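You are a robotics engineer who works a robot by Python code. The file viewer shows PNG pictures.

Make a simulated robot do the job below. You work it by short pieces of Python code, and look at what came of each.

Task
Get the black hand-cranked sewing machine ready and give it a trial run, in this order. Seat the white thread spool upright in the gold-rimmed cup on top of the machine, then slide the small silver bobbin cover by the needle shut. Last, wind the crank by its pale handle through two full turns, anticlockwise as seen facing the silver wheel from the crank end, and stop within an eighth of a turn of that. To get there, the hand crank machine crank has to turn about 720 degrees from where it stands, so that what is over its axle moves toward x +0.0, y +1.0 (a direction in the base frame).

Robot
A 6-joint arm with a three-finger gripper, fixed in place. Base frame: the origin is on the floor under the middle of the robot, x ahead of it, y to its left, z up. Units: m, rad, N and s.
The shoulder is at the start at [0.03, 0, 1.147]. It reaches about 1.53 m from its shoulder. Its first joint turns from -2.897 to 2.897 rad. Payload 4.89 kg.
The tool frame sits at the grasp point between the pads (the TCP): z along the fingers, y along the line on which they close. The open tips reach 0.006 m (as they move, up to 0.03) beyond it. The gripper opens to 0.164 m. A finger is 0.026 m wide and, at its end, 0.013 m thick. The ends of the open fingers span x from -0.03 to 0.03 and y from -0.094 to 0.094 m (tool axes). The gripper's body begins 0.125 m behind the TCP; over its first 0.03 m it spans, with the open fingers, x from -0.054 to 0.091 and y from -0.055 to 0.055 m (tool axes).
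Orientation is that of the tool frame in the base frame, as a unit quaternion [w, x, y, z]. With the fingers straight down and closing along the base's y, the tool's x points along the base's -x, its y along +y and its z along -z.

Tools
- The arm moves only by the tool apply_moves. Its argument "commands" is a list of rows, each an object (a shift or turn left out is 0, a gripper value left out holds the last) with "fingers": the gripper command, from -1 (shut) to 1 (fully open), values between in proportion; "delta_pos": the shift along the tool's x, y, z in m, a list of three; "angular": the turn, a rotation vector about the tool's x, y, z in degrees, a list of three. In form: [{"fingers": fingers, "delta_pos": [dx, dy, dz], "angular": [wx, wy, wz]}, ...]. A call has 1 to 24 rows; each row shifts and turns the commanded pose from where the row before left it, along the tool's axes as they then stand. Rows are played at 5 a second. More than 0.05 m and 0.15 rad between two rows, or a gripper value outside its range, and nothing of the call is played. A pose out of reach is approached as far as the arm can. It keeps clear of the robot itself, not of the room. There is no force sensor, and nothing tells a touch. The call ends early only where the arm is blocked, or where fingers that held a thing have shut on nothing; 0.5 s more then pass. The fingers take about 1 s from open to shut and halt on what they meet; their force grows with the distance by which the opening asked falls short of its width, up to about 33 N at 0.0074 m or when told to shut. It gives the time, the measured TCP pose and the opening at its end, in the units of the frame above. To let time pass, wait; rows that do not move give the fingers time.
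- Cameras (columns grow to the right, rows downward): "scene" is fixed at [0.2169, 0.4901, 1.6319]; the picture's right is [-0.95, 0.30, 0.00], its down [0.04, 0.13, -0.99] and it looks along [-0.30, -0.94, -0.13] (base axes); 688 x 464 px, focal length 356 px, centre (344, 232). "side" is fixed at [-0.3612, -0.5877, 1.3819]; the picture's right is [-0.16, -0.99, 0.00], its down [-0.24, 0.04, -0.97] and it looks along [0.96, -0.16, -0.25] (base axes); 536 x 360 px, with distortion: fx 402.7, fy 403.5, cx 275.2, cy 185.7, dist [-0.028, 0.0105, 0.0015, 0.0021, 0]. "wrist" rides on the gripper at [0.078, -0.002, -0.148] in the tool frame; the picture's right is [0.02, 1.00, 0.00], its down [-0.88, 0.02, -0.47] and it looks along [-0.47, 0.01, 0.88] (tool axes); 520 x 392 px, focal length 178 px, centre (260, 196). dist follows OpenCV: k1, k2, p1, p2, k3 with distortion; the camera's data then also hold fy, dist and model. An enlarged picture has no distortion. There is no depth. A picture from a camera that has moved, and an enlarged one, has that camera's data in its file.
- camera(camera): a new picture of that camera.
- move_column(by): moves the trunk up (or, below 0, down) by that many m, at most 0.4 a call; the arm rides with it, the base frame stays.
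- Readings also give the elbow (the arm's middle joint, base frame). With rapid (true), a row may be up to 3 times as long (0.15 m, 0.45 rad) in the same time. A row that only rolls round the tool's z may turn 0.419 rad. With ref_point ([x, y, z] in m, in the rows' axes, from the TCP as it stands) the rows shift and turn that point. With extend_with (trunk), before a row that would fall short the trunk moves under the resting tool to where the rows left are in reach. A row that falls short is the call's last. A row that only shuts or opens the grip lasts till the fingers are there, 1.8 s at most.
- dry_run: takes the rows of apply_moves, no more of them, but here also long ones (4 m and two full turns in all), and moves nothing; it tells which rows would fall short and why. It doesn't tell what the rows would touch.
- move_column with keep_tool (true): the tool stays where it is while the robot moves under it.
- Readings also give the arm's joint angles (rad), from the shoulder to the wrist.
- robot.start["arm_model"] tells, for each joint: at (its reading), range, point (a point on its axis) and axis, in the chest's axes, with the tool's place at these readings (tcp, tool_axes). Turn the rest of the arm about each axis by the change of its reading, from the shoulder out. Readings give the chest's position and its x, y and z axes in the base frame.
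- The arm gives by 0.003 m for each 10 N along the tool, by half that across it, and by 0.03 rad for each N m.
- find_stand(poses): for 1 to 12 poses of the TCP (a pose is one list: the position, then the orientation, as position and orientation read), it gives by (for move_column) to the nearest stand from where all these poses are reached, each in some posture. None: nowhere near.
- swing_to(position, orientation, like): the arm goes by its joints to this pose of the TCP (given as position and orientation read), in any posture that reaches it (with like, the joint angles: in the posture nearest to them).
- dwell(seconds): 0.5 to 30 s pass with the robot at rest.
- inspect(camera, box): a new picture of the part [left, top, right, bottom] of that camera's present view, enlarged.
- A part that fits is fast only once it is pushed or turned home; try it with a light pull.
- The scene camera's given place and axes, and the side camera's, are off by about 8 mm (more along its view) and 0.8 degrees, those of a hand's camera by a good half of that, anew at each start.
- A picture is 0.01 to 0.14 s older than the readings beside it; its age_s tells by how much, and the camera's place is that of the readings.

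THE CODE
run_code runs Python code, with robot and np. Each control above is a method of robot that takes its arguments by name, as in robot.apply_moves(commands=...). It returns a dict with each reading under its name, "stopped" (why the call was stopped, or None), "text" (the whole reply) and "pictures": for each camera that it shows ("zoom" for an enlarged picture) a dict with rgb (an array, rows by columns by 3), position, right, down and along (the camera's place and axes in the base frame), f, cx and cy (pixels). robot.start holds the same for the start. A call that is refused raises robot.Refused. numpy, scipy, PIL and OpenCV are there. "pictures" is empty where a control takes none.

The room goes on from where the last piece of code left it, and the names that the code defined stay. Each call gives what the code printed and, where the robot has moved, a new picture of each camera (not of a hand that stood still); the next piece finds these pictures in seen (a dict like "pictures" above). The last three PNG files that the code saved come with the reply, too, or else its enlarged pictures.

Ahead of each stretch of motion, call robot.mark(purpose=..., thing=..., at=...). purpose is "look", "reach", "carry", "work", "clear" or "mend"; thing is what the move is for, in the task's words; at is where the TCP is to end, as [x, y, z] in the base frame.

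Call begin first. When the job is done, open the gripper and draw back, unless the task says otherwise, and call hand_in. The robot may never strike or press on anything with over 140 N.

Request:
begin()

```text
The code runs in /workdir/runs/start0.
time: 0.0
position: [0.1759, -0.5663, 1.3598]
orientation: [0.0, 0.0, 1.0, 0.0]
grip_width: 0.1636
joint angles: [1.316, -0.098, 0.0, 1.719, 0.0, 1.571, -1.316]
elbow: [0.0175, 0.0541, 1.7372]
trunk travel left (down, up): [-0.194, 0.196]
chest position: [0.0, -0.0006, 1.1473]
chest axes: [[1.0, -0.0004, 0.0], [0.0004, 1.0, 0.0], [0.0, 0.0, 1.0]]
at 0 s; pictures: scene, wrist, side
```

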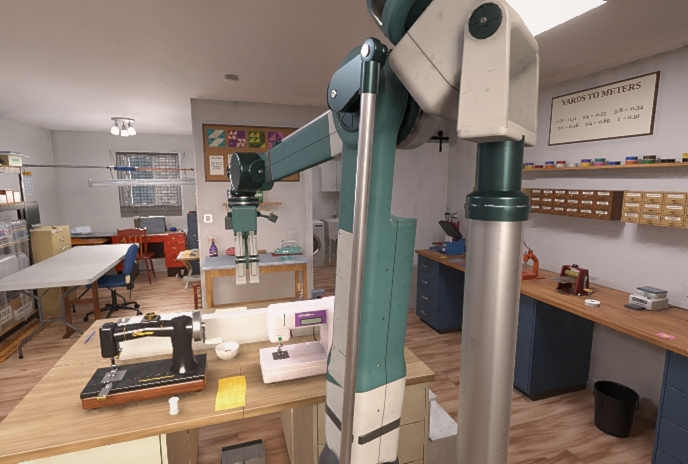

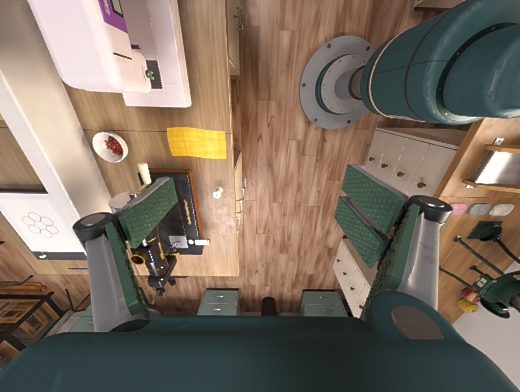

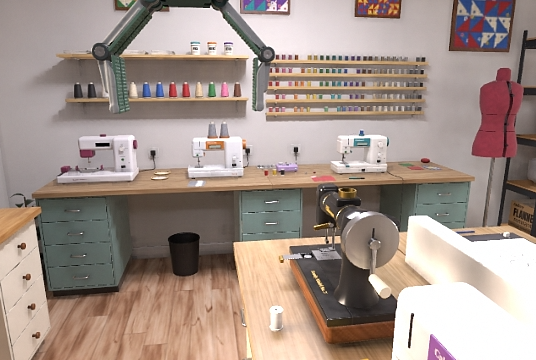

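```python
print(robot.start.keys())
print(robot.start['arm_model'])
for k,v in robot.start['pictures'].items():
    print(k,{a:b for a,b in v.items() if a!='rgb'})
z1=robot.inspect(camera='side',box=[260,170,420,350])
z2=robot.inspect(camera='scene',box=[70,295,250,425])
z3=robot.inspect(camera='wrist',box=[90,140,250,300])
for z in (z1,z2,z3):
    print(z['text']); print({a:(b if a!='rgb' else b.shape) for a,b in z['pictures']['zoom'].items()})
```

```text
dict_keys(['stopped', 'text', 'time', 'position', 'orientation', 'grip_width', 'joint angles', 'elbow', 'trunk travel left (down, up)', 'chest position', 'chest axes', 'pictures', 'arm_model'])
{'at': [1.31668, -0.09739, 0.0, 1.71863, 0.0, 1.5708, -1.31615], 'range': [[-2.86234, 2.86234], [-0.90757, 1.46608], [0.0, 0.0], [0.48869, 2.9147], [-2.86234, 2.86234], [-2.00713, 2.00713], [-3.00197, 3.00197]], 'point': [[0.03, 0.0, -0.178], [0.03, 0.0, 0.0], [0.0257, 0.0167, 0.177], [0.0155, 0.0558, 0.59], [0.1516, -0.468, 0.5094], [0.1767, -0.5648, 0.5094], [0.1767, -0.5648, 0.4444]], 'axis': [[0.0, 0.0, -1.0], [0.0, 0.0, 0.0], [0.0, 0.0, 0.0], [0.0, 0.0, 0.0], [0.2515, -0.9679, 0.0], [0.9679, 0.2515, -0.0001], [-0.0001, 0.0, -1.0]], 'slides': [False, False, False, False, False, False, False], 'tcp': [0.1767, -0.5648, 0.2124], 'tool_axes': [[-1.0, 0.0005, 0.0001], [0.0005, 1.0, 0.0], [-0.0001, 0.0, -1.0]]}
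scene {'position': array([0.2169, 0.4901, 1.6319]), 'right': array([-0.9535,  0.3013,  0.    ]), 'down': array([ 0.0406,  0.1286, -0.9909]), 'along': array([-0.2986, -0.9448, -0.1349]), 'f': 356.3, 'cx': 344.0, 'cy': 232.0, 'age_s': 0.029}
wrist {'position': array([ 0.0998, -0.5666,  1.5073]), 'right': array([-1.980e-02,  9.998e-01,  2.000e-04]), 'down': array([0.881 , 0.0173, 0.4728]), 'along': array([ 0.4727,  0.0095, -0.8811]), 'f': 178.4, 'cx': 260.0, 'cy': 196.0, 'age_s': 0.047}
side {'position': array([-0.3612, -0.5877,  1.3819]), 'right': array([-0.1619, -0.9868,  0.    ]), 'down': array([-0.242 ,  0.0397, -0.9695]), 'along': array([ 0.9567, -0.1569, -0.2452]), 'f': 402.7, 'cx': 275.2, 'cy': 185.7, 'fy': 403.5, 'dist': array([-0.028 ,  0.0105,  0.0015,  0.0021,  0.    ]), 'model': 'radial', 'age_s': 0.035}
1.98 times; it has an f, cx and cy of its own
{'position': array([-0.3612, -0.5877,  1.3819]), 'right': array([-0.1619, -0.9868,  0.    ]), 'down': array([-0.242 ,  0.0397, -0.9695]), 'along': array([ 0.9567, -0.1569, -0.2452]), 'f': 797.8, 'cx': 139.3, 'cy': 31.2, 'age_s': 0.035, 'rgb': (357, 536, 3)}
3.57 times; it has an f, cx and cy of its own
{'position': array([0.2169, 0.4901, 1.6319]), 'right': array([-0.9535,  0.3013,  0.    ]), 'down': array([ 0.0406,  0.1286, -0.9909]), 'along': array([-0.2986, -0.9448, -0.1349]), 'f': 1271.8, 'cx': 1000.7, 'cy': -224.9, 'age_s': 0.029, 'rgb': (464, 688, 3)}
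2.45 times; it has an f, cx and cy of its own
{'position': array([ 0.0998, -0.5666,  1.5073]), 'right': array([-1.980e-02,  9.998e-01,  2.000e-04]), 'down': array([0.881 , 0.0173, 0.4728]), 'along': array([ 0.4727,  0.0095, -0.8811]), 'f': 437.1, 'cx': 480.5, 'cy': 137.2, 'age_s': 0.047, 'rgb': (392, 520, 3)}
at 0 s; pictures: 002_zoom.png, 003_zoom.png, 004_zoom.png
```

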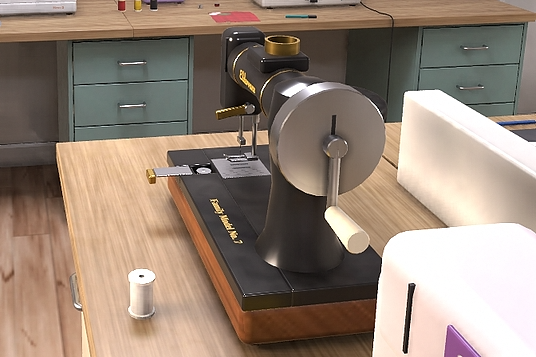

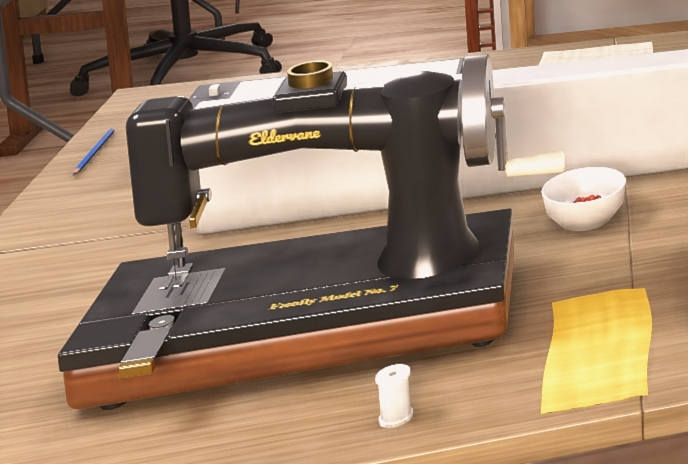

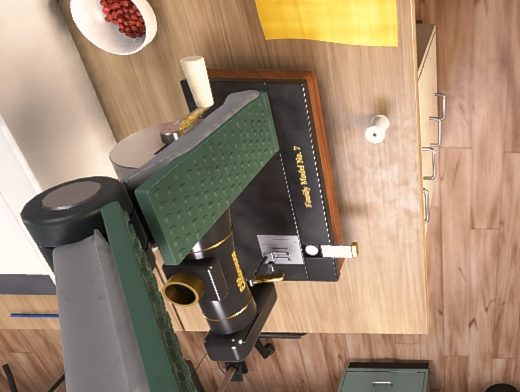

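```python
from PIL import Image, ImageDraw
import cv2
from scipy.spatial.transform import Rotation as Rot
def ray(p,u,v):
    if 'dist' in p:
        K=np.array([[p['f'],0,p['cx']],[0,p['fy'],p['cy']],[0,0,1]])
        x,y=cv2.undistortPoints(np.array([[[u,v]]],float),K,np.array(p['dist']))[0,0]
    else:
        x=(u-p['cx'])/p['f'];y=(v-p['cy'])/p['f']
    d=np.array(p['along'])+x*np.array(p['right'])+y*np.array(p['down'])
    return np.array(p['position']),d/np.linalg.norm(d)
def tri(*obs):
    A=np.zeros((3,3));b=np.zeros(3);rs=[]
    for p,u,v in obs:
        o,d=ray(p,u,v);M=np.eye(3)-np.outer(d,d);A+=M;b+=M@o;rs.append((o,M))
    X=np.linalg.solve(A,b)
    return X.round(4),[round(float(np.linalg.norm(M@(X-o))),4) for o,M in rs]
def proj(p,X):
    d=np.array(X)-p['position'];z=d@p['along']
    return np.array([p['cx']+p['f']*(d@p['right'])/z,p['cy']+p.get('fy',p['f'])*(d@p['down'])/z])
def onz(p,u,v,z):
    o,d=ray(p,u,v);return (o+d*(z-o[2])/d[2]).round(4)
def zoom(cam,cx,cy,k=6):
    W,H={'scene':(688,464),'side':(536,360),'wrist':(520,392)}[cam]
    w,h=W/k/2,H/k/2
    cx=min(max(cx,w),W-w);cy=min(max(cy,h),H-h)
    return robot.inspect(camera=cam,box=[int(cx-w),int(cy-h),int(cx+w),int(cy+h)])['pictures']['zoom']
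def save(p,name,s=2,grid=True,pts=None):
    im=Image.fromarray(np.array(p['rgb']).astype(np.uint8));im=im.resize((int(im.width*s),int(im.height*s)),Image.BICUBIC)
    d=ImageDraw.Draw(im)
    if grid:
        for x in range(0,int(im.width/s),50):
            d.line([(x*s,0),(x*s,8)],fill='cyan');d.text((x*s+2,8),str(x),fill='cyan')
        for y in range(0,int(im.height/s),50):
            d.line([(0,y*s),(8,y*s)],fill='cyan');d.text((10,y*s-4),str(y),fill='cyan')
    if pts is not None:
        for X in pts:
            u,v=proj(p,X)*s; d.ellipse([u-1.5,v-1.5,u+1.5,v+1.5],fill='red')
    im.save(name)
Z1,Z2,Z3=[z['pictures']['zoom'] for z in (z1,z2,z3)]
print('spool top',tri((Z1,141.5,276),(Z2,393,373),(Z3,374,134)))
print('cup top',tri((Z1,282,40),(Z2,310,68),(Z3,181,292)))
print('handle end',tri((Z1,358,242),(Z2,563,162),(Z3,191,60)))
print('tab',tri((Z1,151,176),(Z2,136,368),(Z3,355,250)))
a1=zoom('side',276,318);a2=zoom('scene',174,405);a3=zoom('wrist',218,193)
save(a1,'a1.png');save(a2,'a2.png');save(a3,'a3.png')
```

```text
spool top (array([ 0.4192, -0.723 ,  0.9121]), [0.0105, 0.0114, 0.0026])
cup top (array([ 0.5079, -0.9042,  1.1498]), [0.0091, 0.0131, 0.0057])
handle end (array([ 0.2692, -0.8992,  1.0199]), [0.0098, 0.0118, 0.0025])
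tab (array([ 0.6407, -0.7733,  0.9283]), [0.0106, 0.0113, 0.0028])
at 0 s; pictures: a1.png, a2.png, a3.png
```

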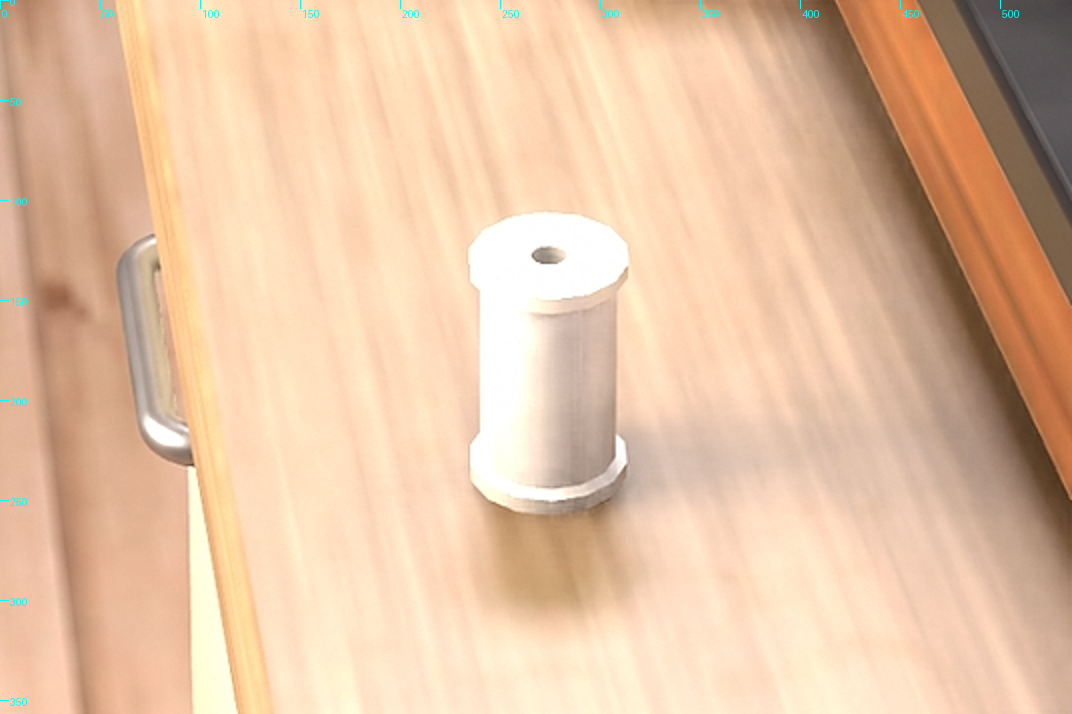

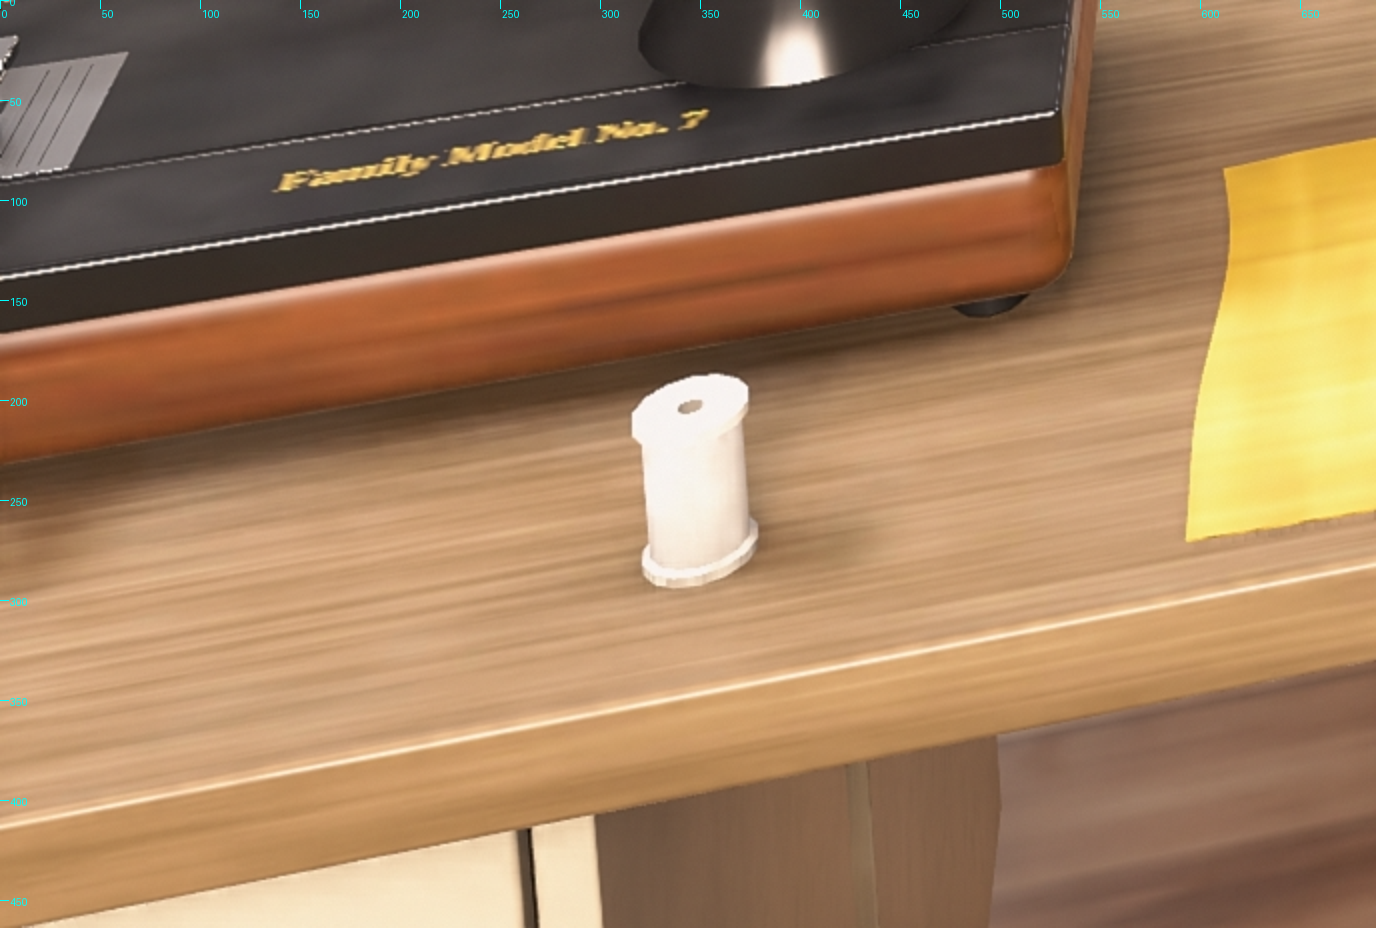

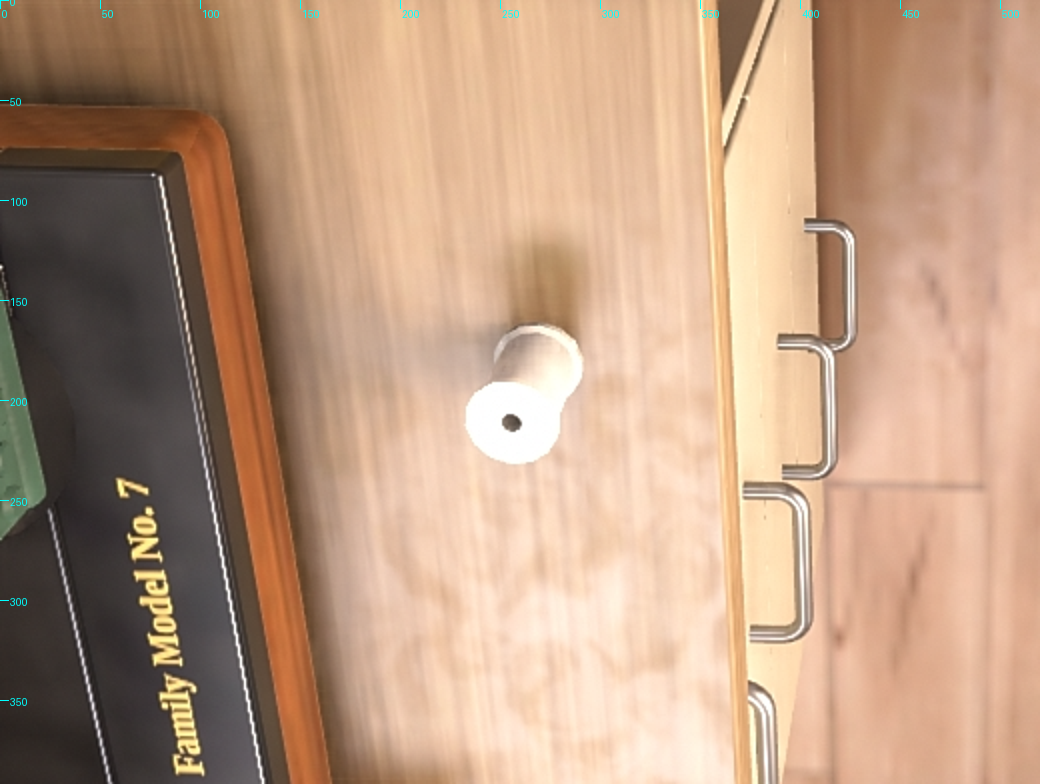

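```python
P0=robot.start['pictures']
def zat(cam,X,k=6,P=None):
    u,v=proj((P or P0)[cam],X);return zoom(cam,u,v,k)
b1,b2,b3=[zat(c,[0.508,-0.904,1.14]) for c in ('side','scene','wrist')]
save(b1,'a1.png');save(b2,'a2.png');save(b3,'a3.png')
```

```text
at 0 s; pictures: a1.png, a2.png, a3.png
```

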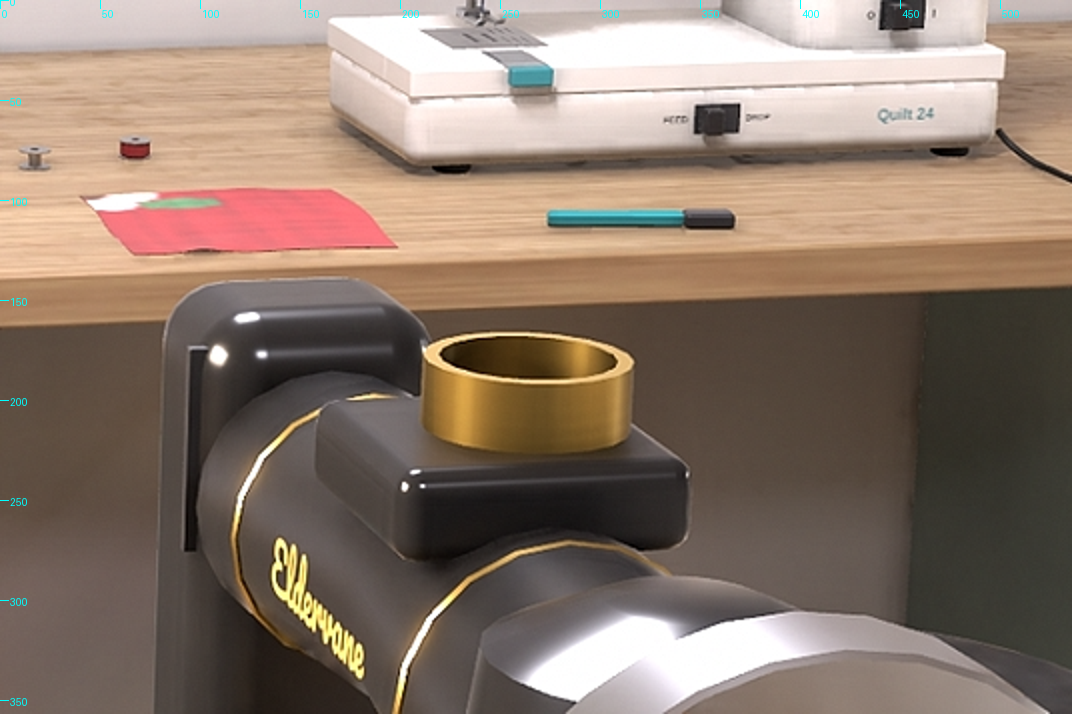

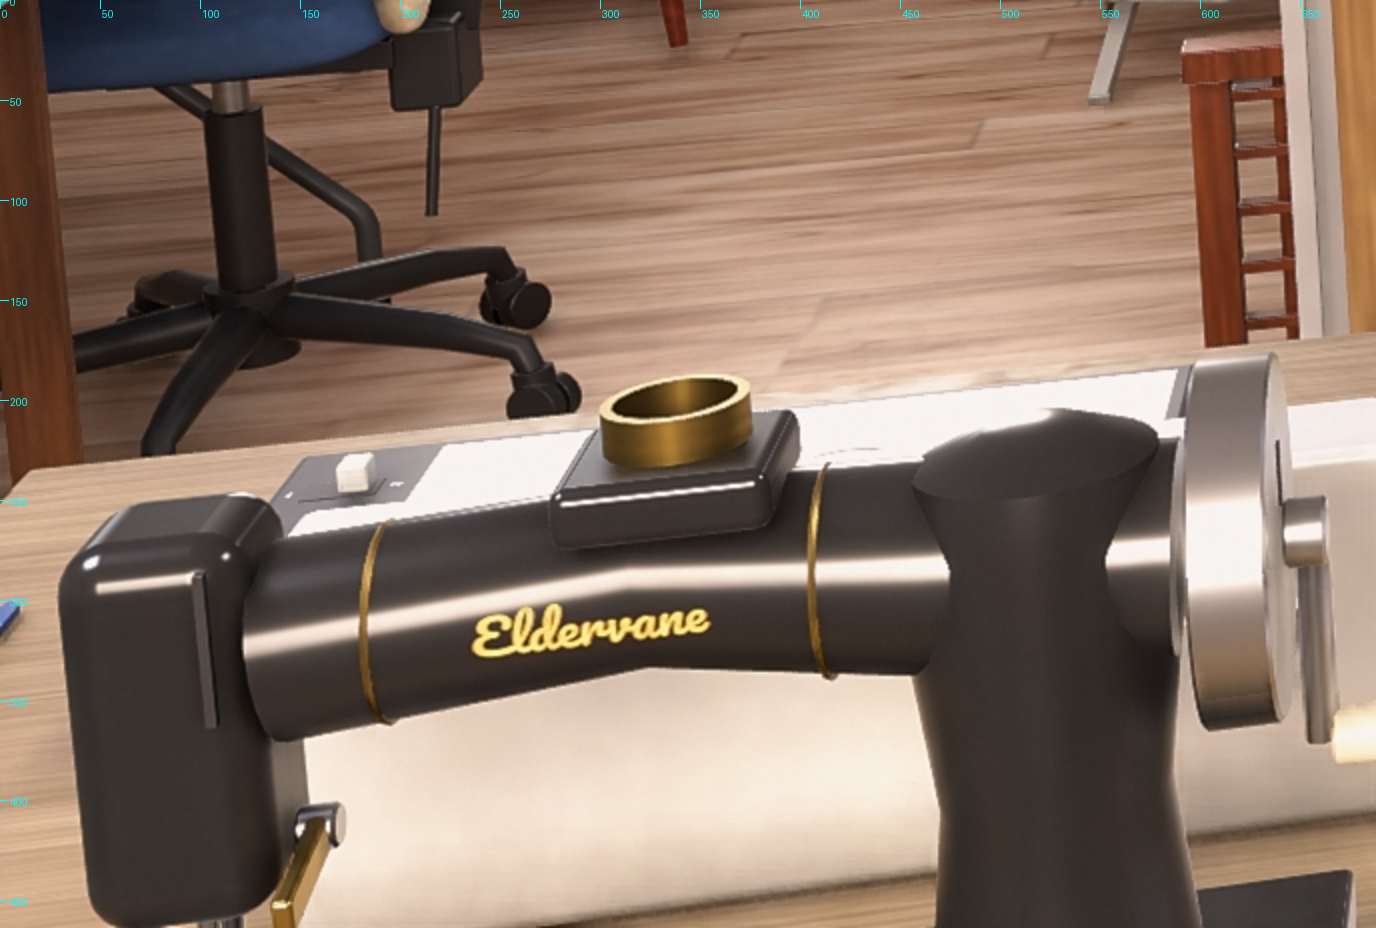

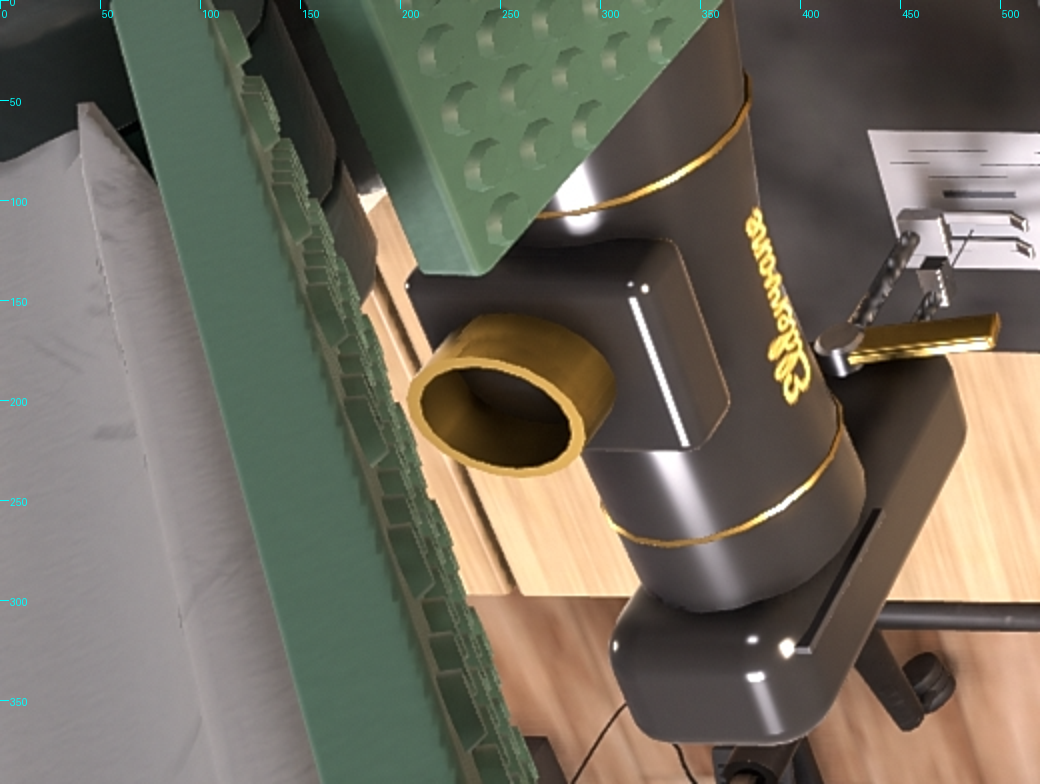

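```python
c1,c2,c3=[zat(c,[0.64,-0.82,0.94]) for c in ('side','scene','wrist')]
save(c1,'c1.png');save(c2,'c2.png');save(c3,'c3.png')
```

```text
at 0 s; pictures: c1.png, c2.png, c3.png
```

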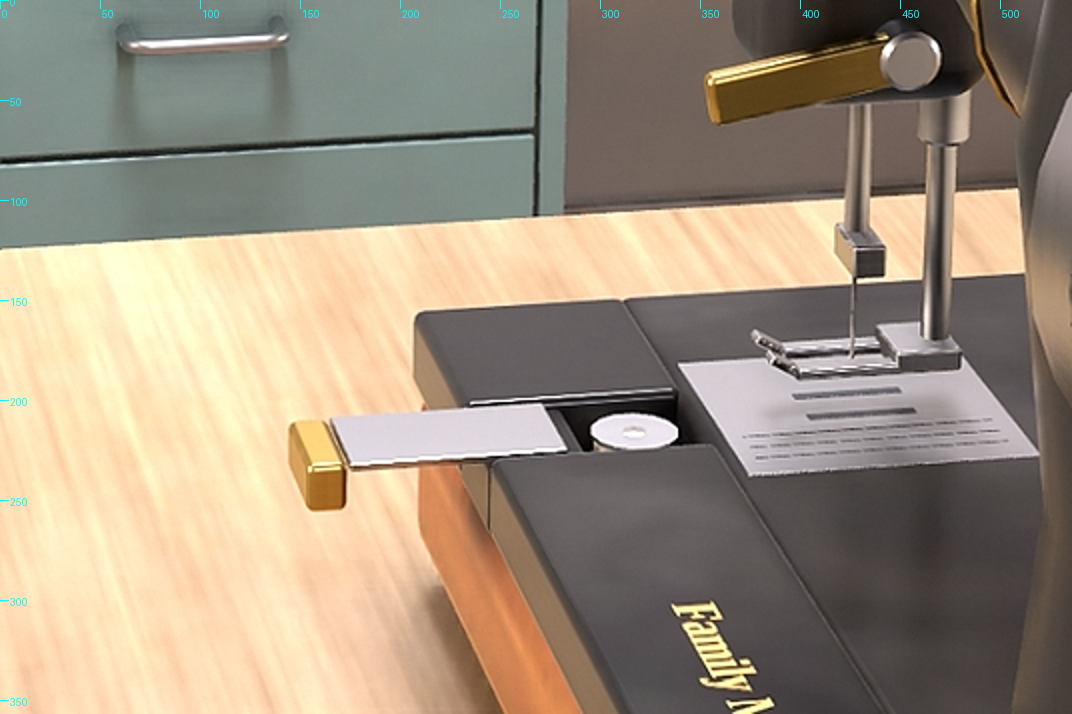

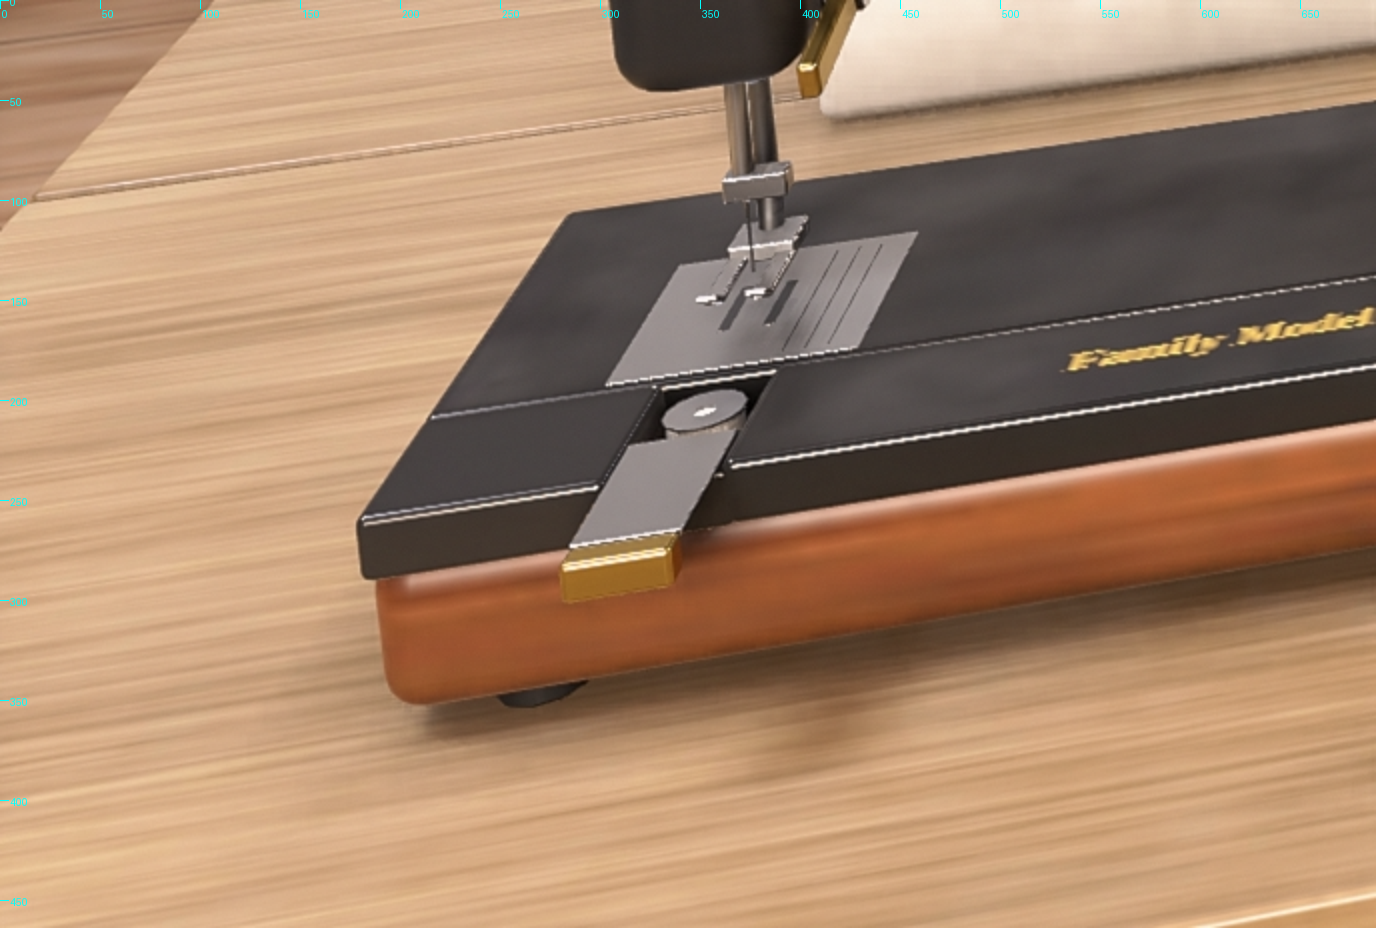

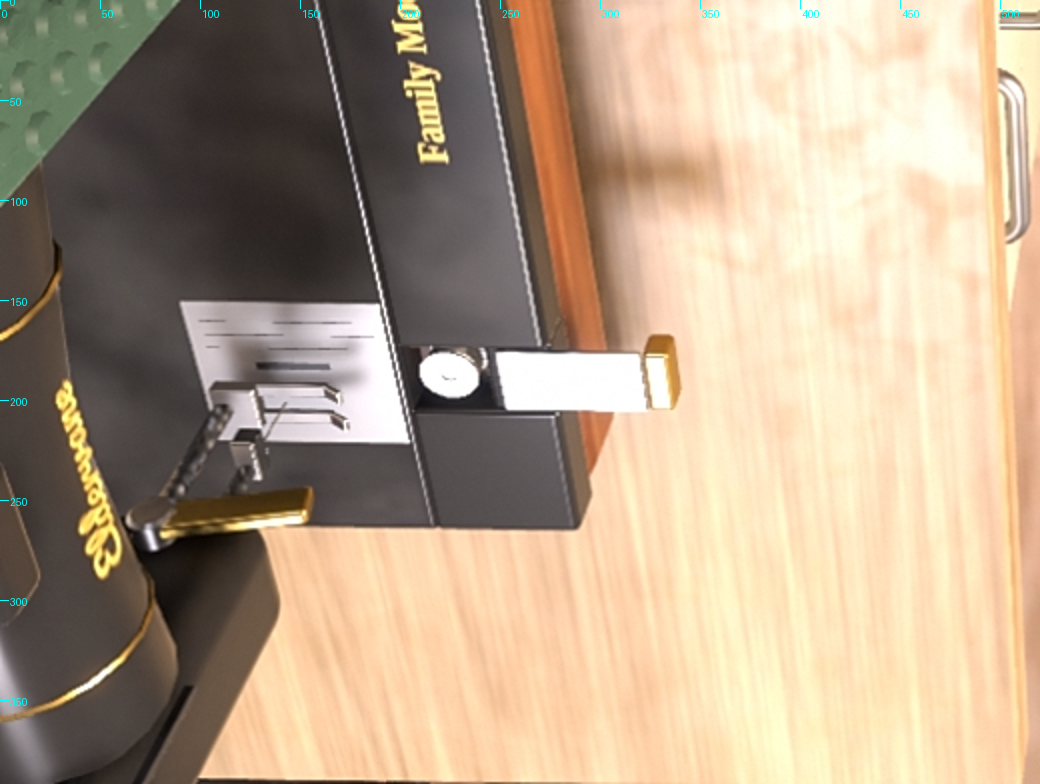

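```python
d1,d2,d3=[zat(c,[0.32,-0.9,1.06],k) for c,k in (('side',3.6),('scene',6),('wrist',6))]
save(d1,'d1.png');save(d2,'d2.png');save(d3,'d3.png')
```

```text
at 0 s; pictures: d1.png, d2.png, d3.png
```

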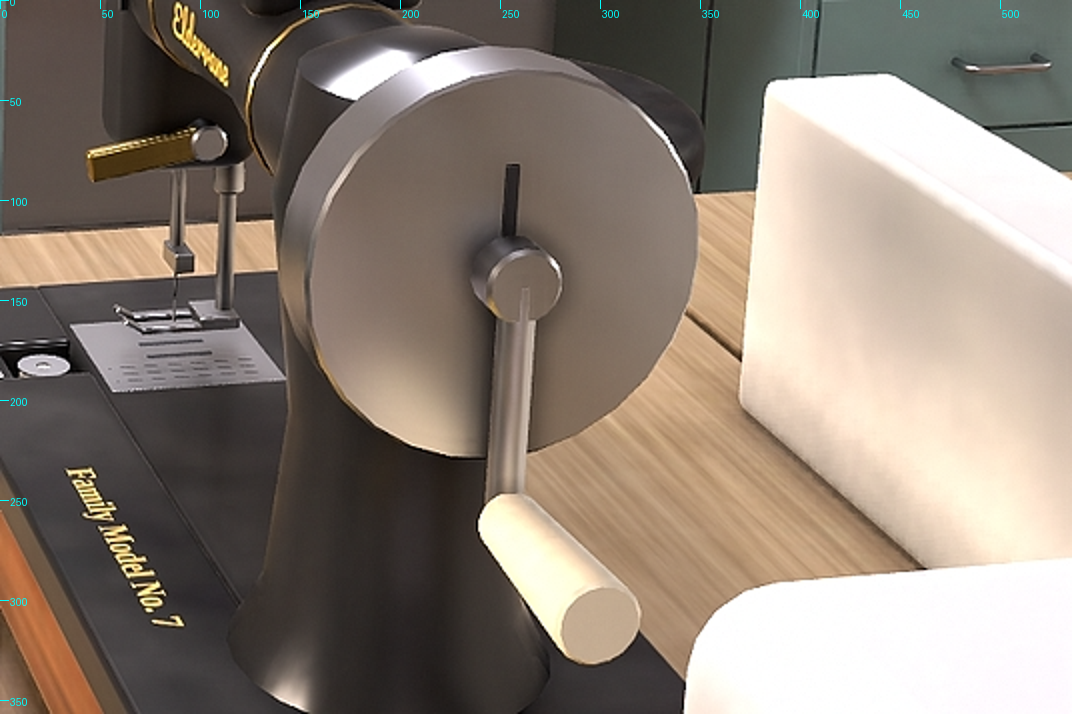

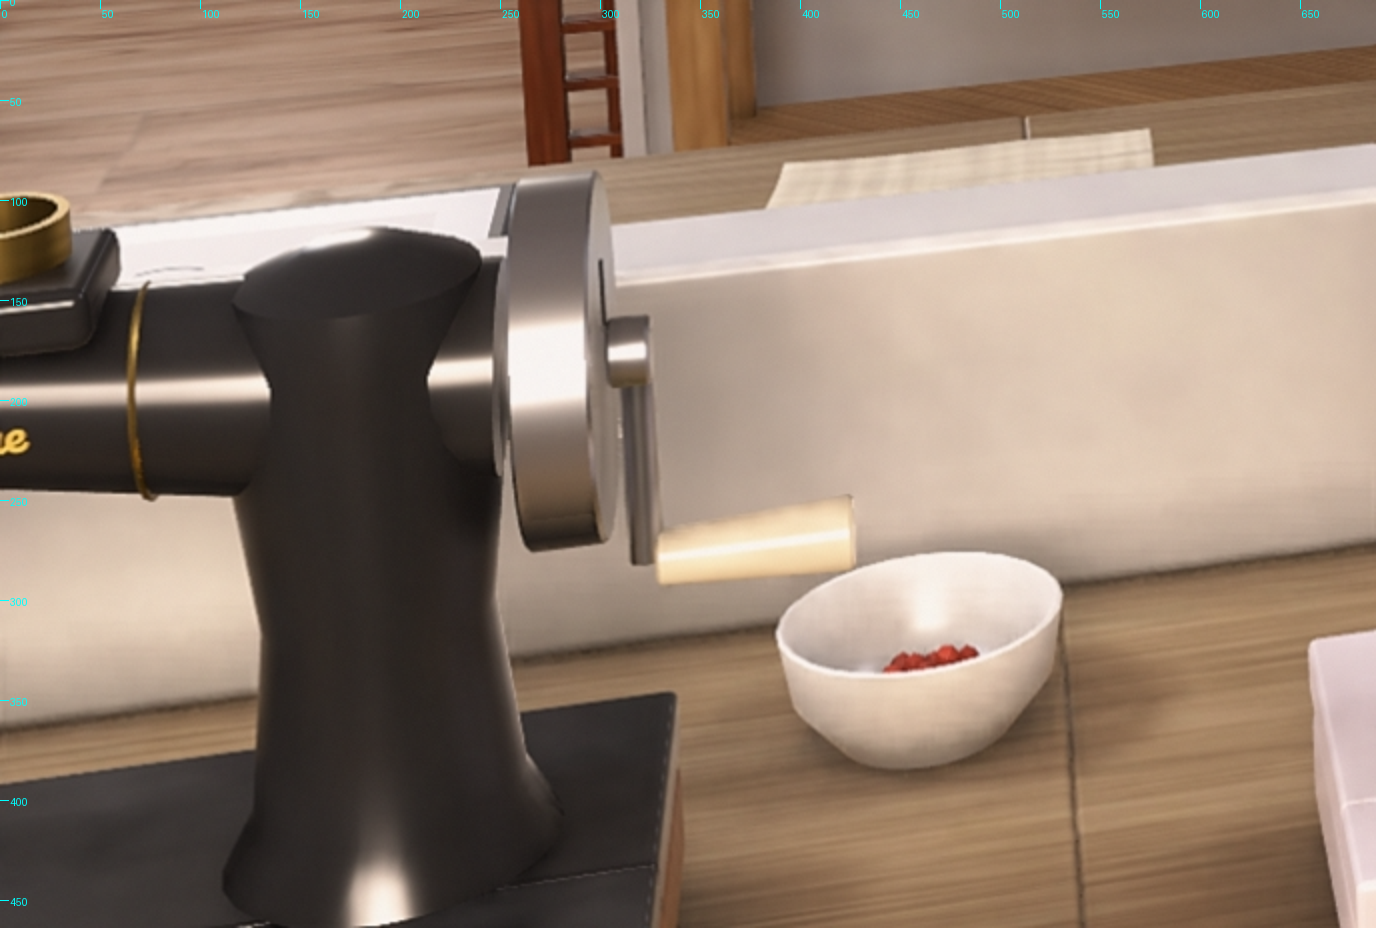

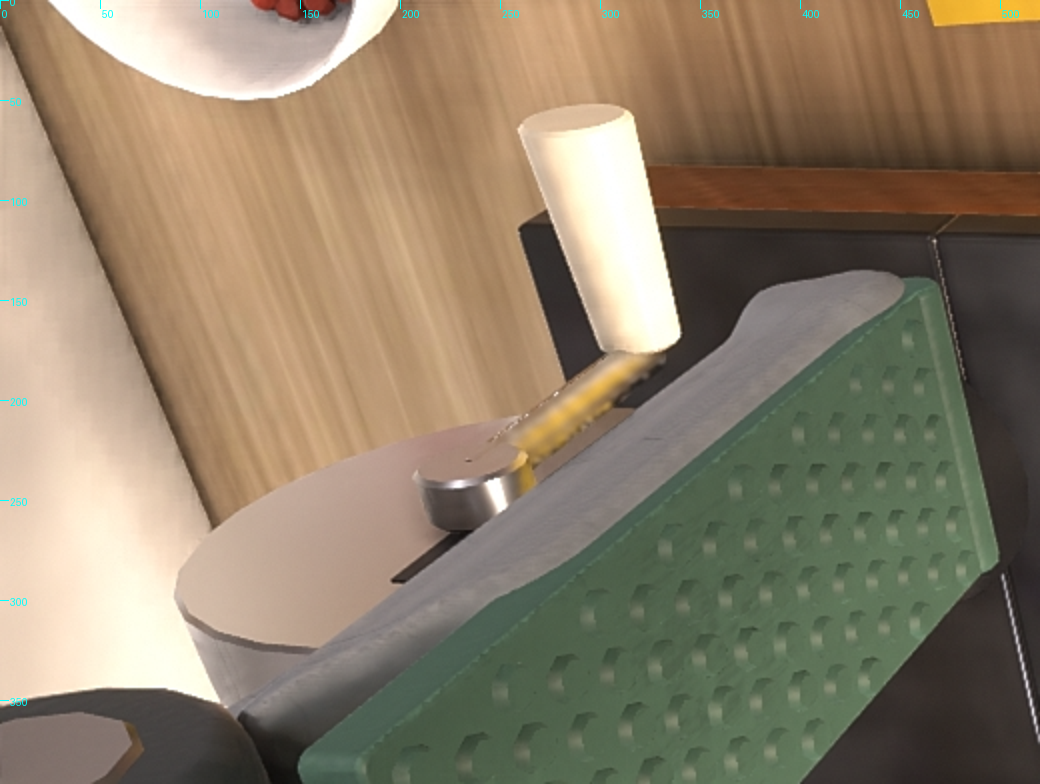

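```python
e1=zoom('side',185,60,2.5);e2=zoom('scene',247,245,5)
save(e1,'a1.png',pts=[[0.1759,-0.5663,1.3598]]);save(e2,'a2.png',pts=[[0.1759,-0.5663,1.3598]])
save(P0['wrist'],'a3.png')
```

```text
at 0 s; pictures: a1.png, a2.png, a3.png
```

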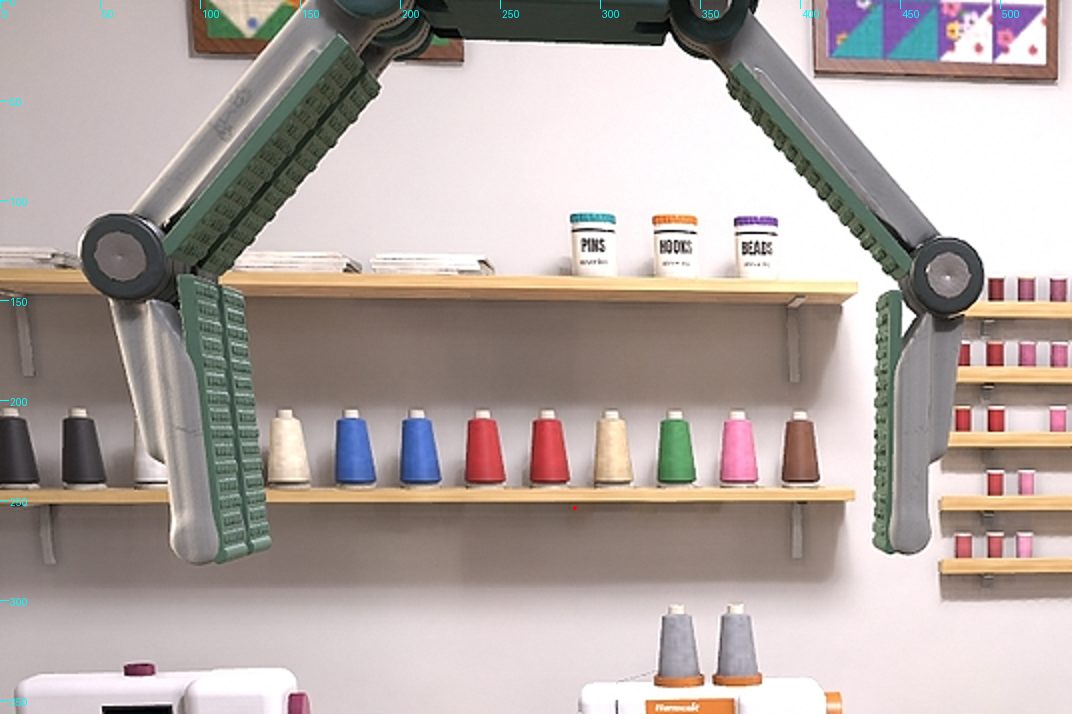

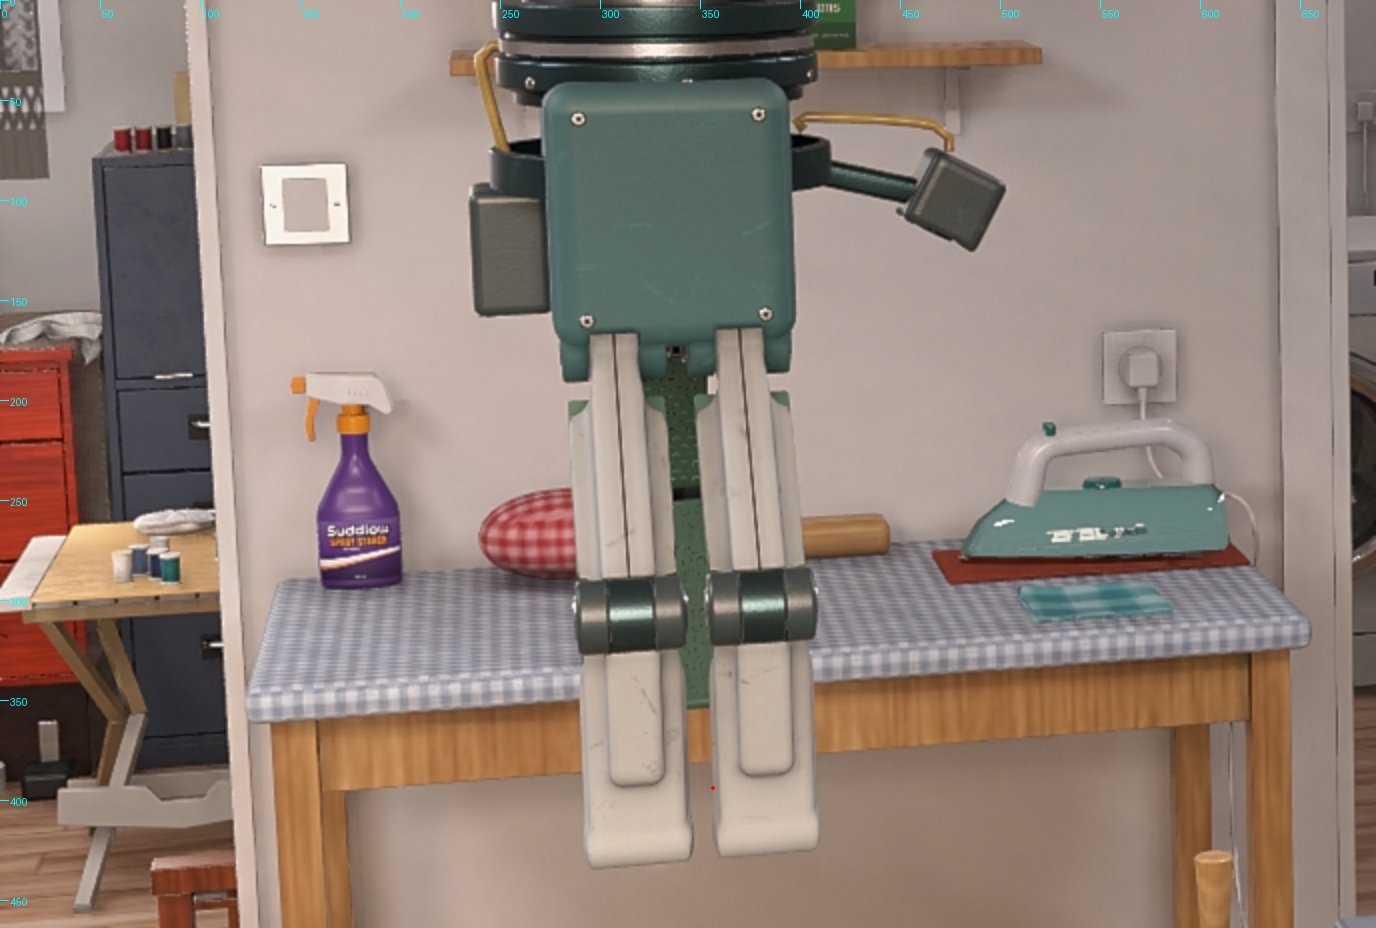

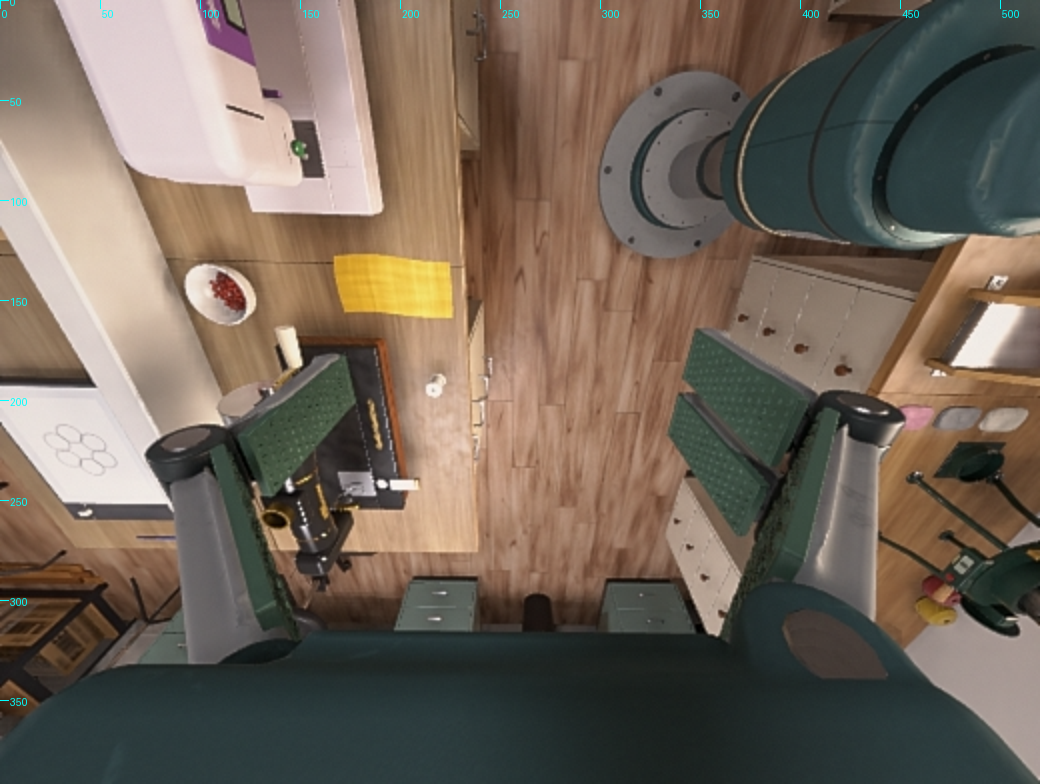

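```python
f3=zoom('wrist',350,190,5)
f1=zoom('side',120,100,6); f2=zoom('side',255,100,6)
save(f1,'a1.png');save(f2,'a2.png');save(f3,'a3.png')
```

```text
at 0 s; pictures: a1.png, a2.png, a3.png
```

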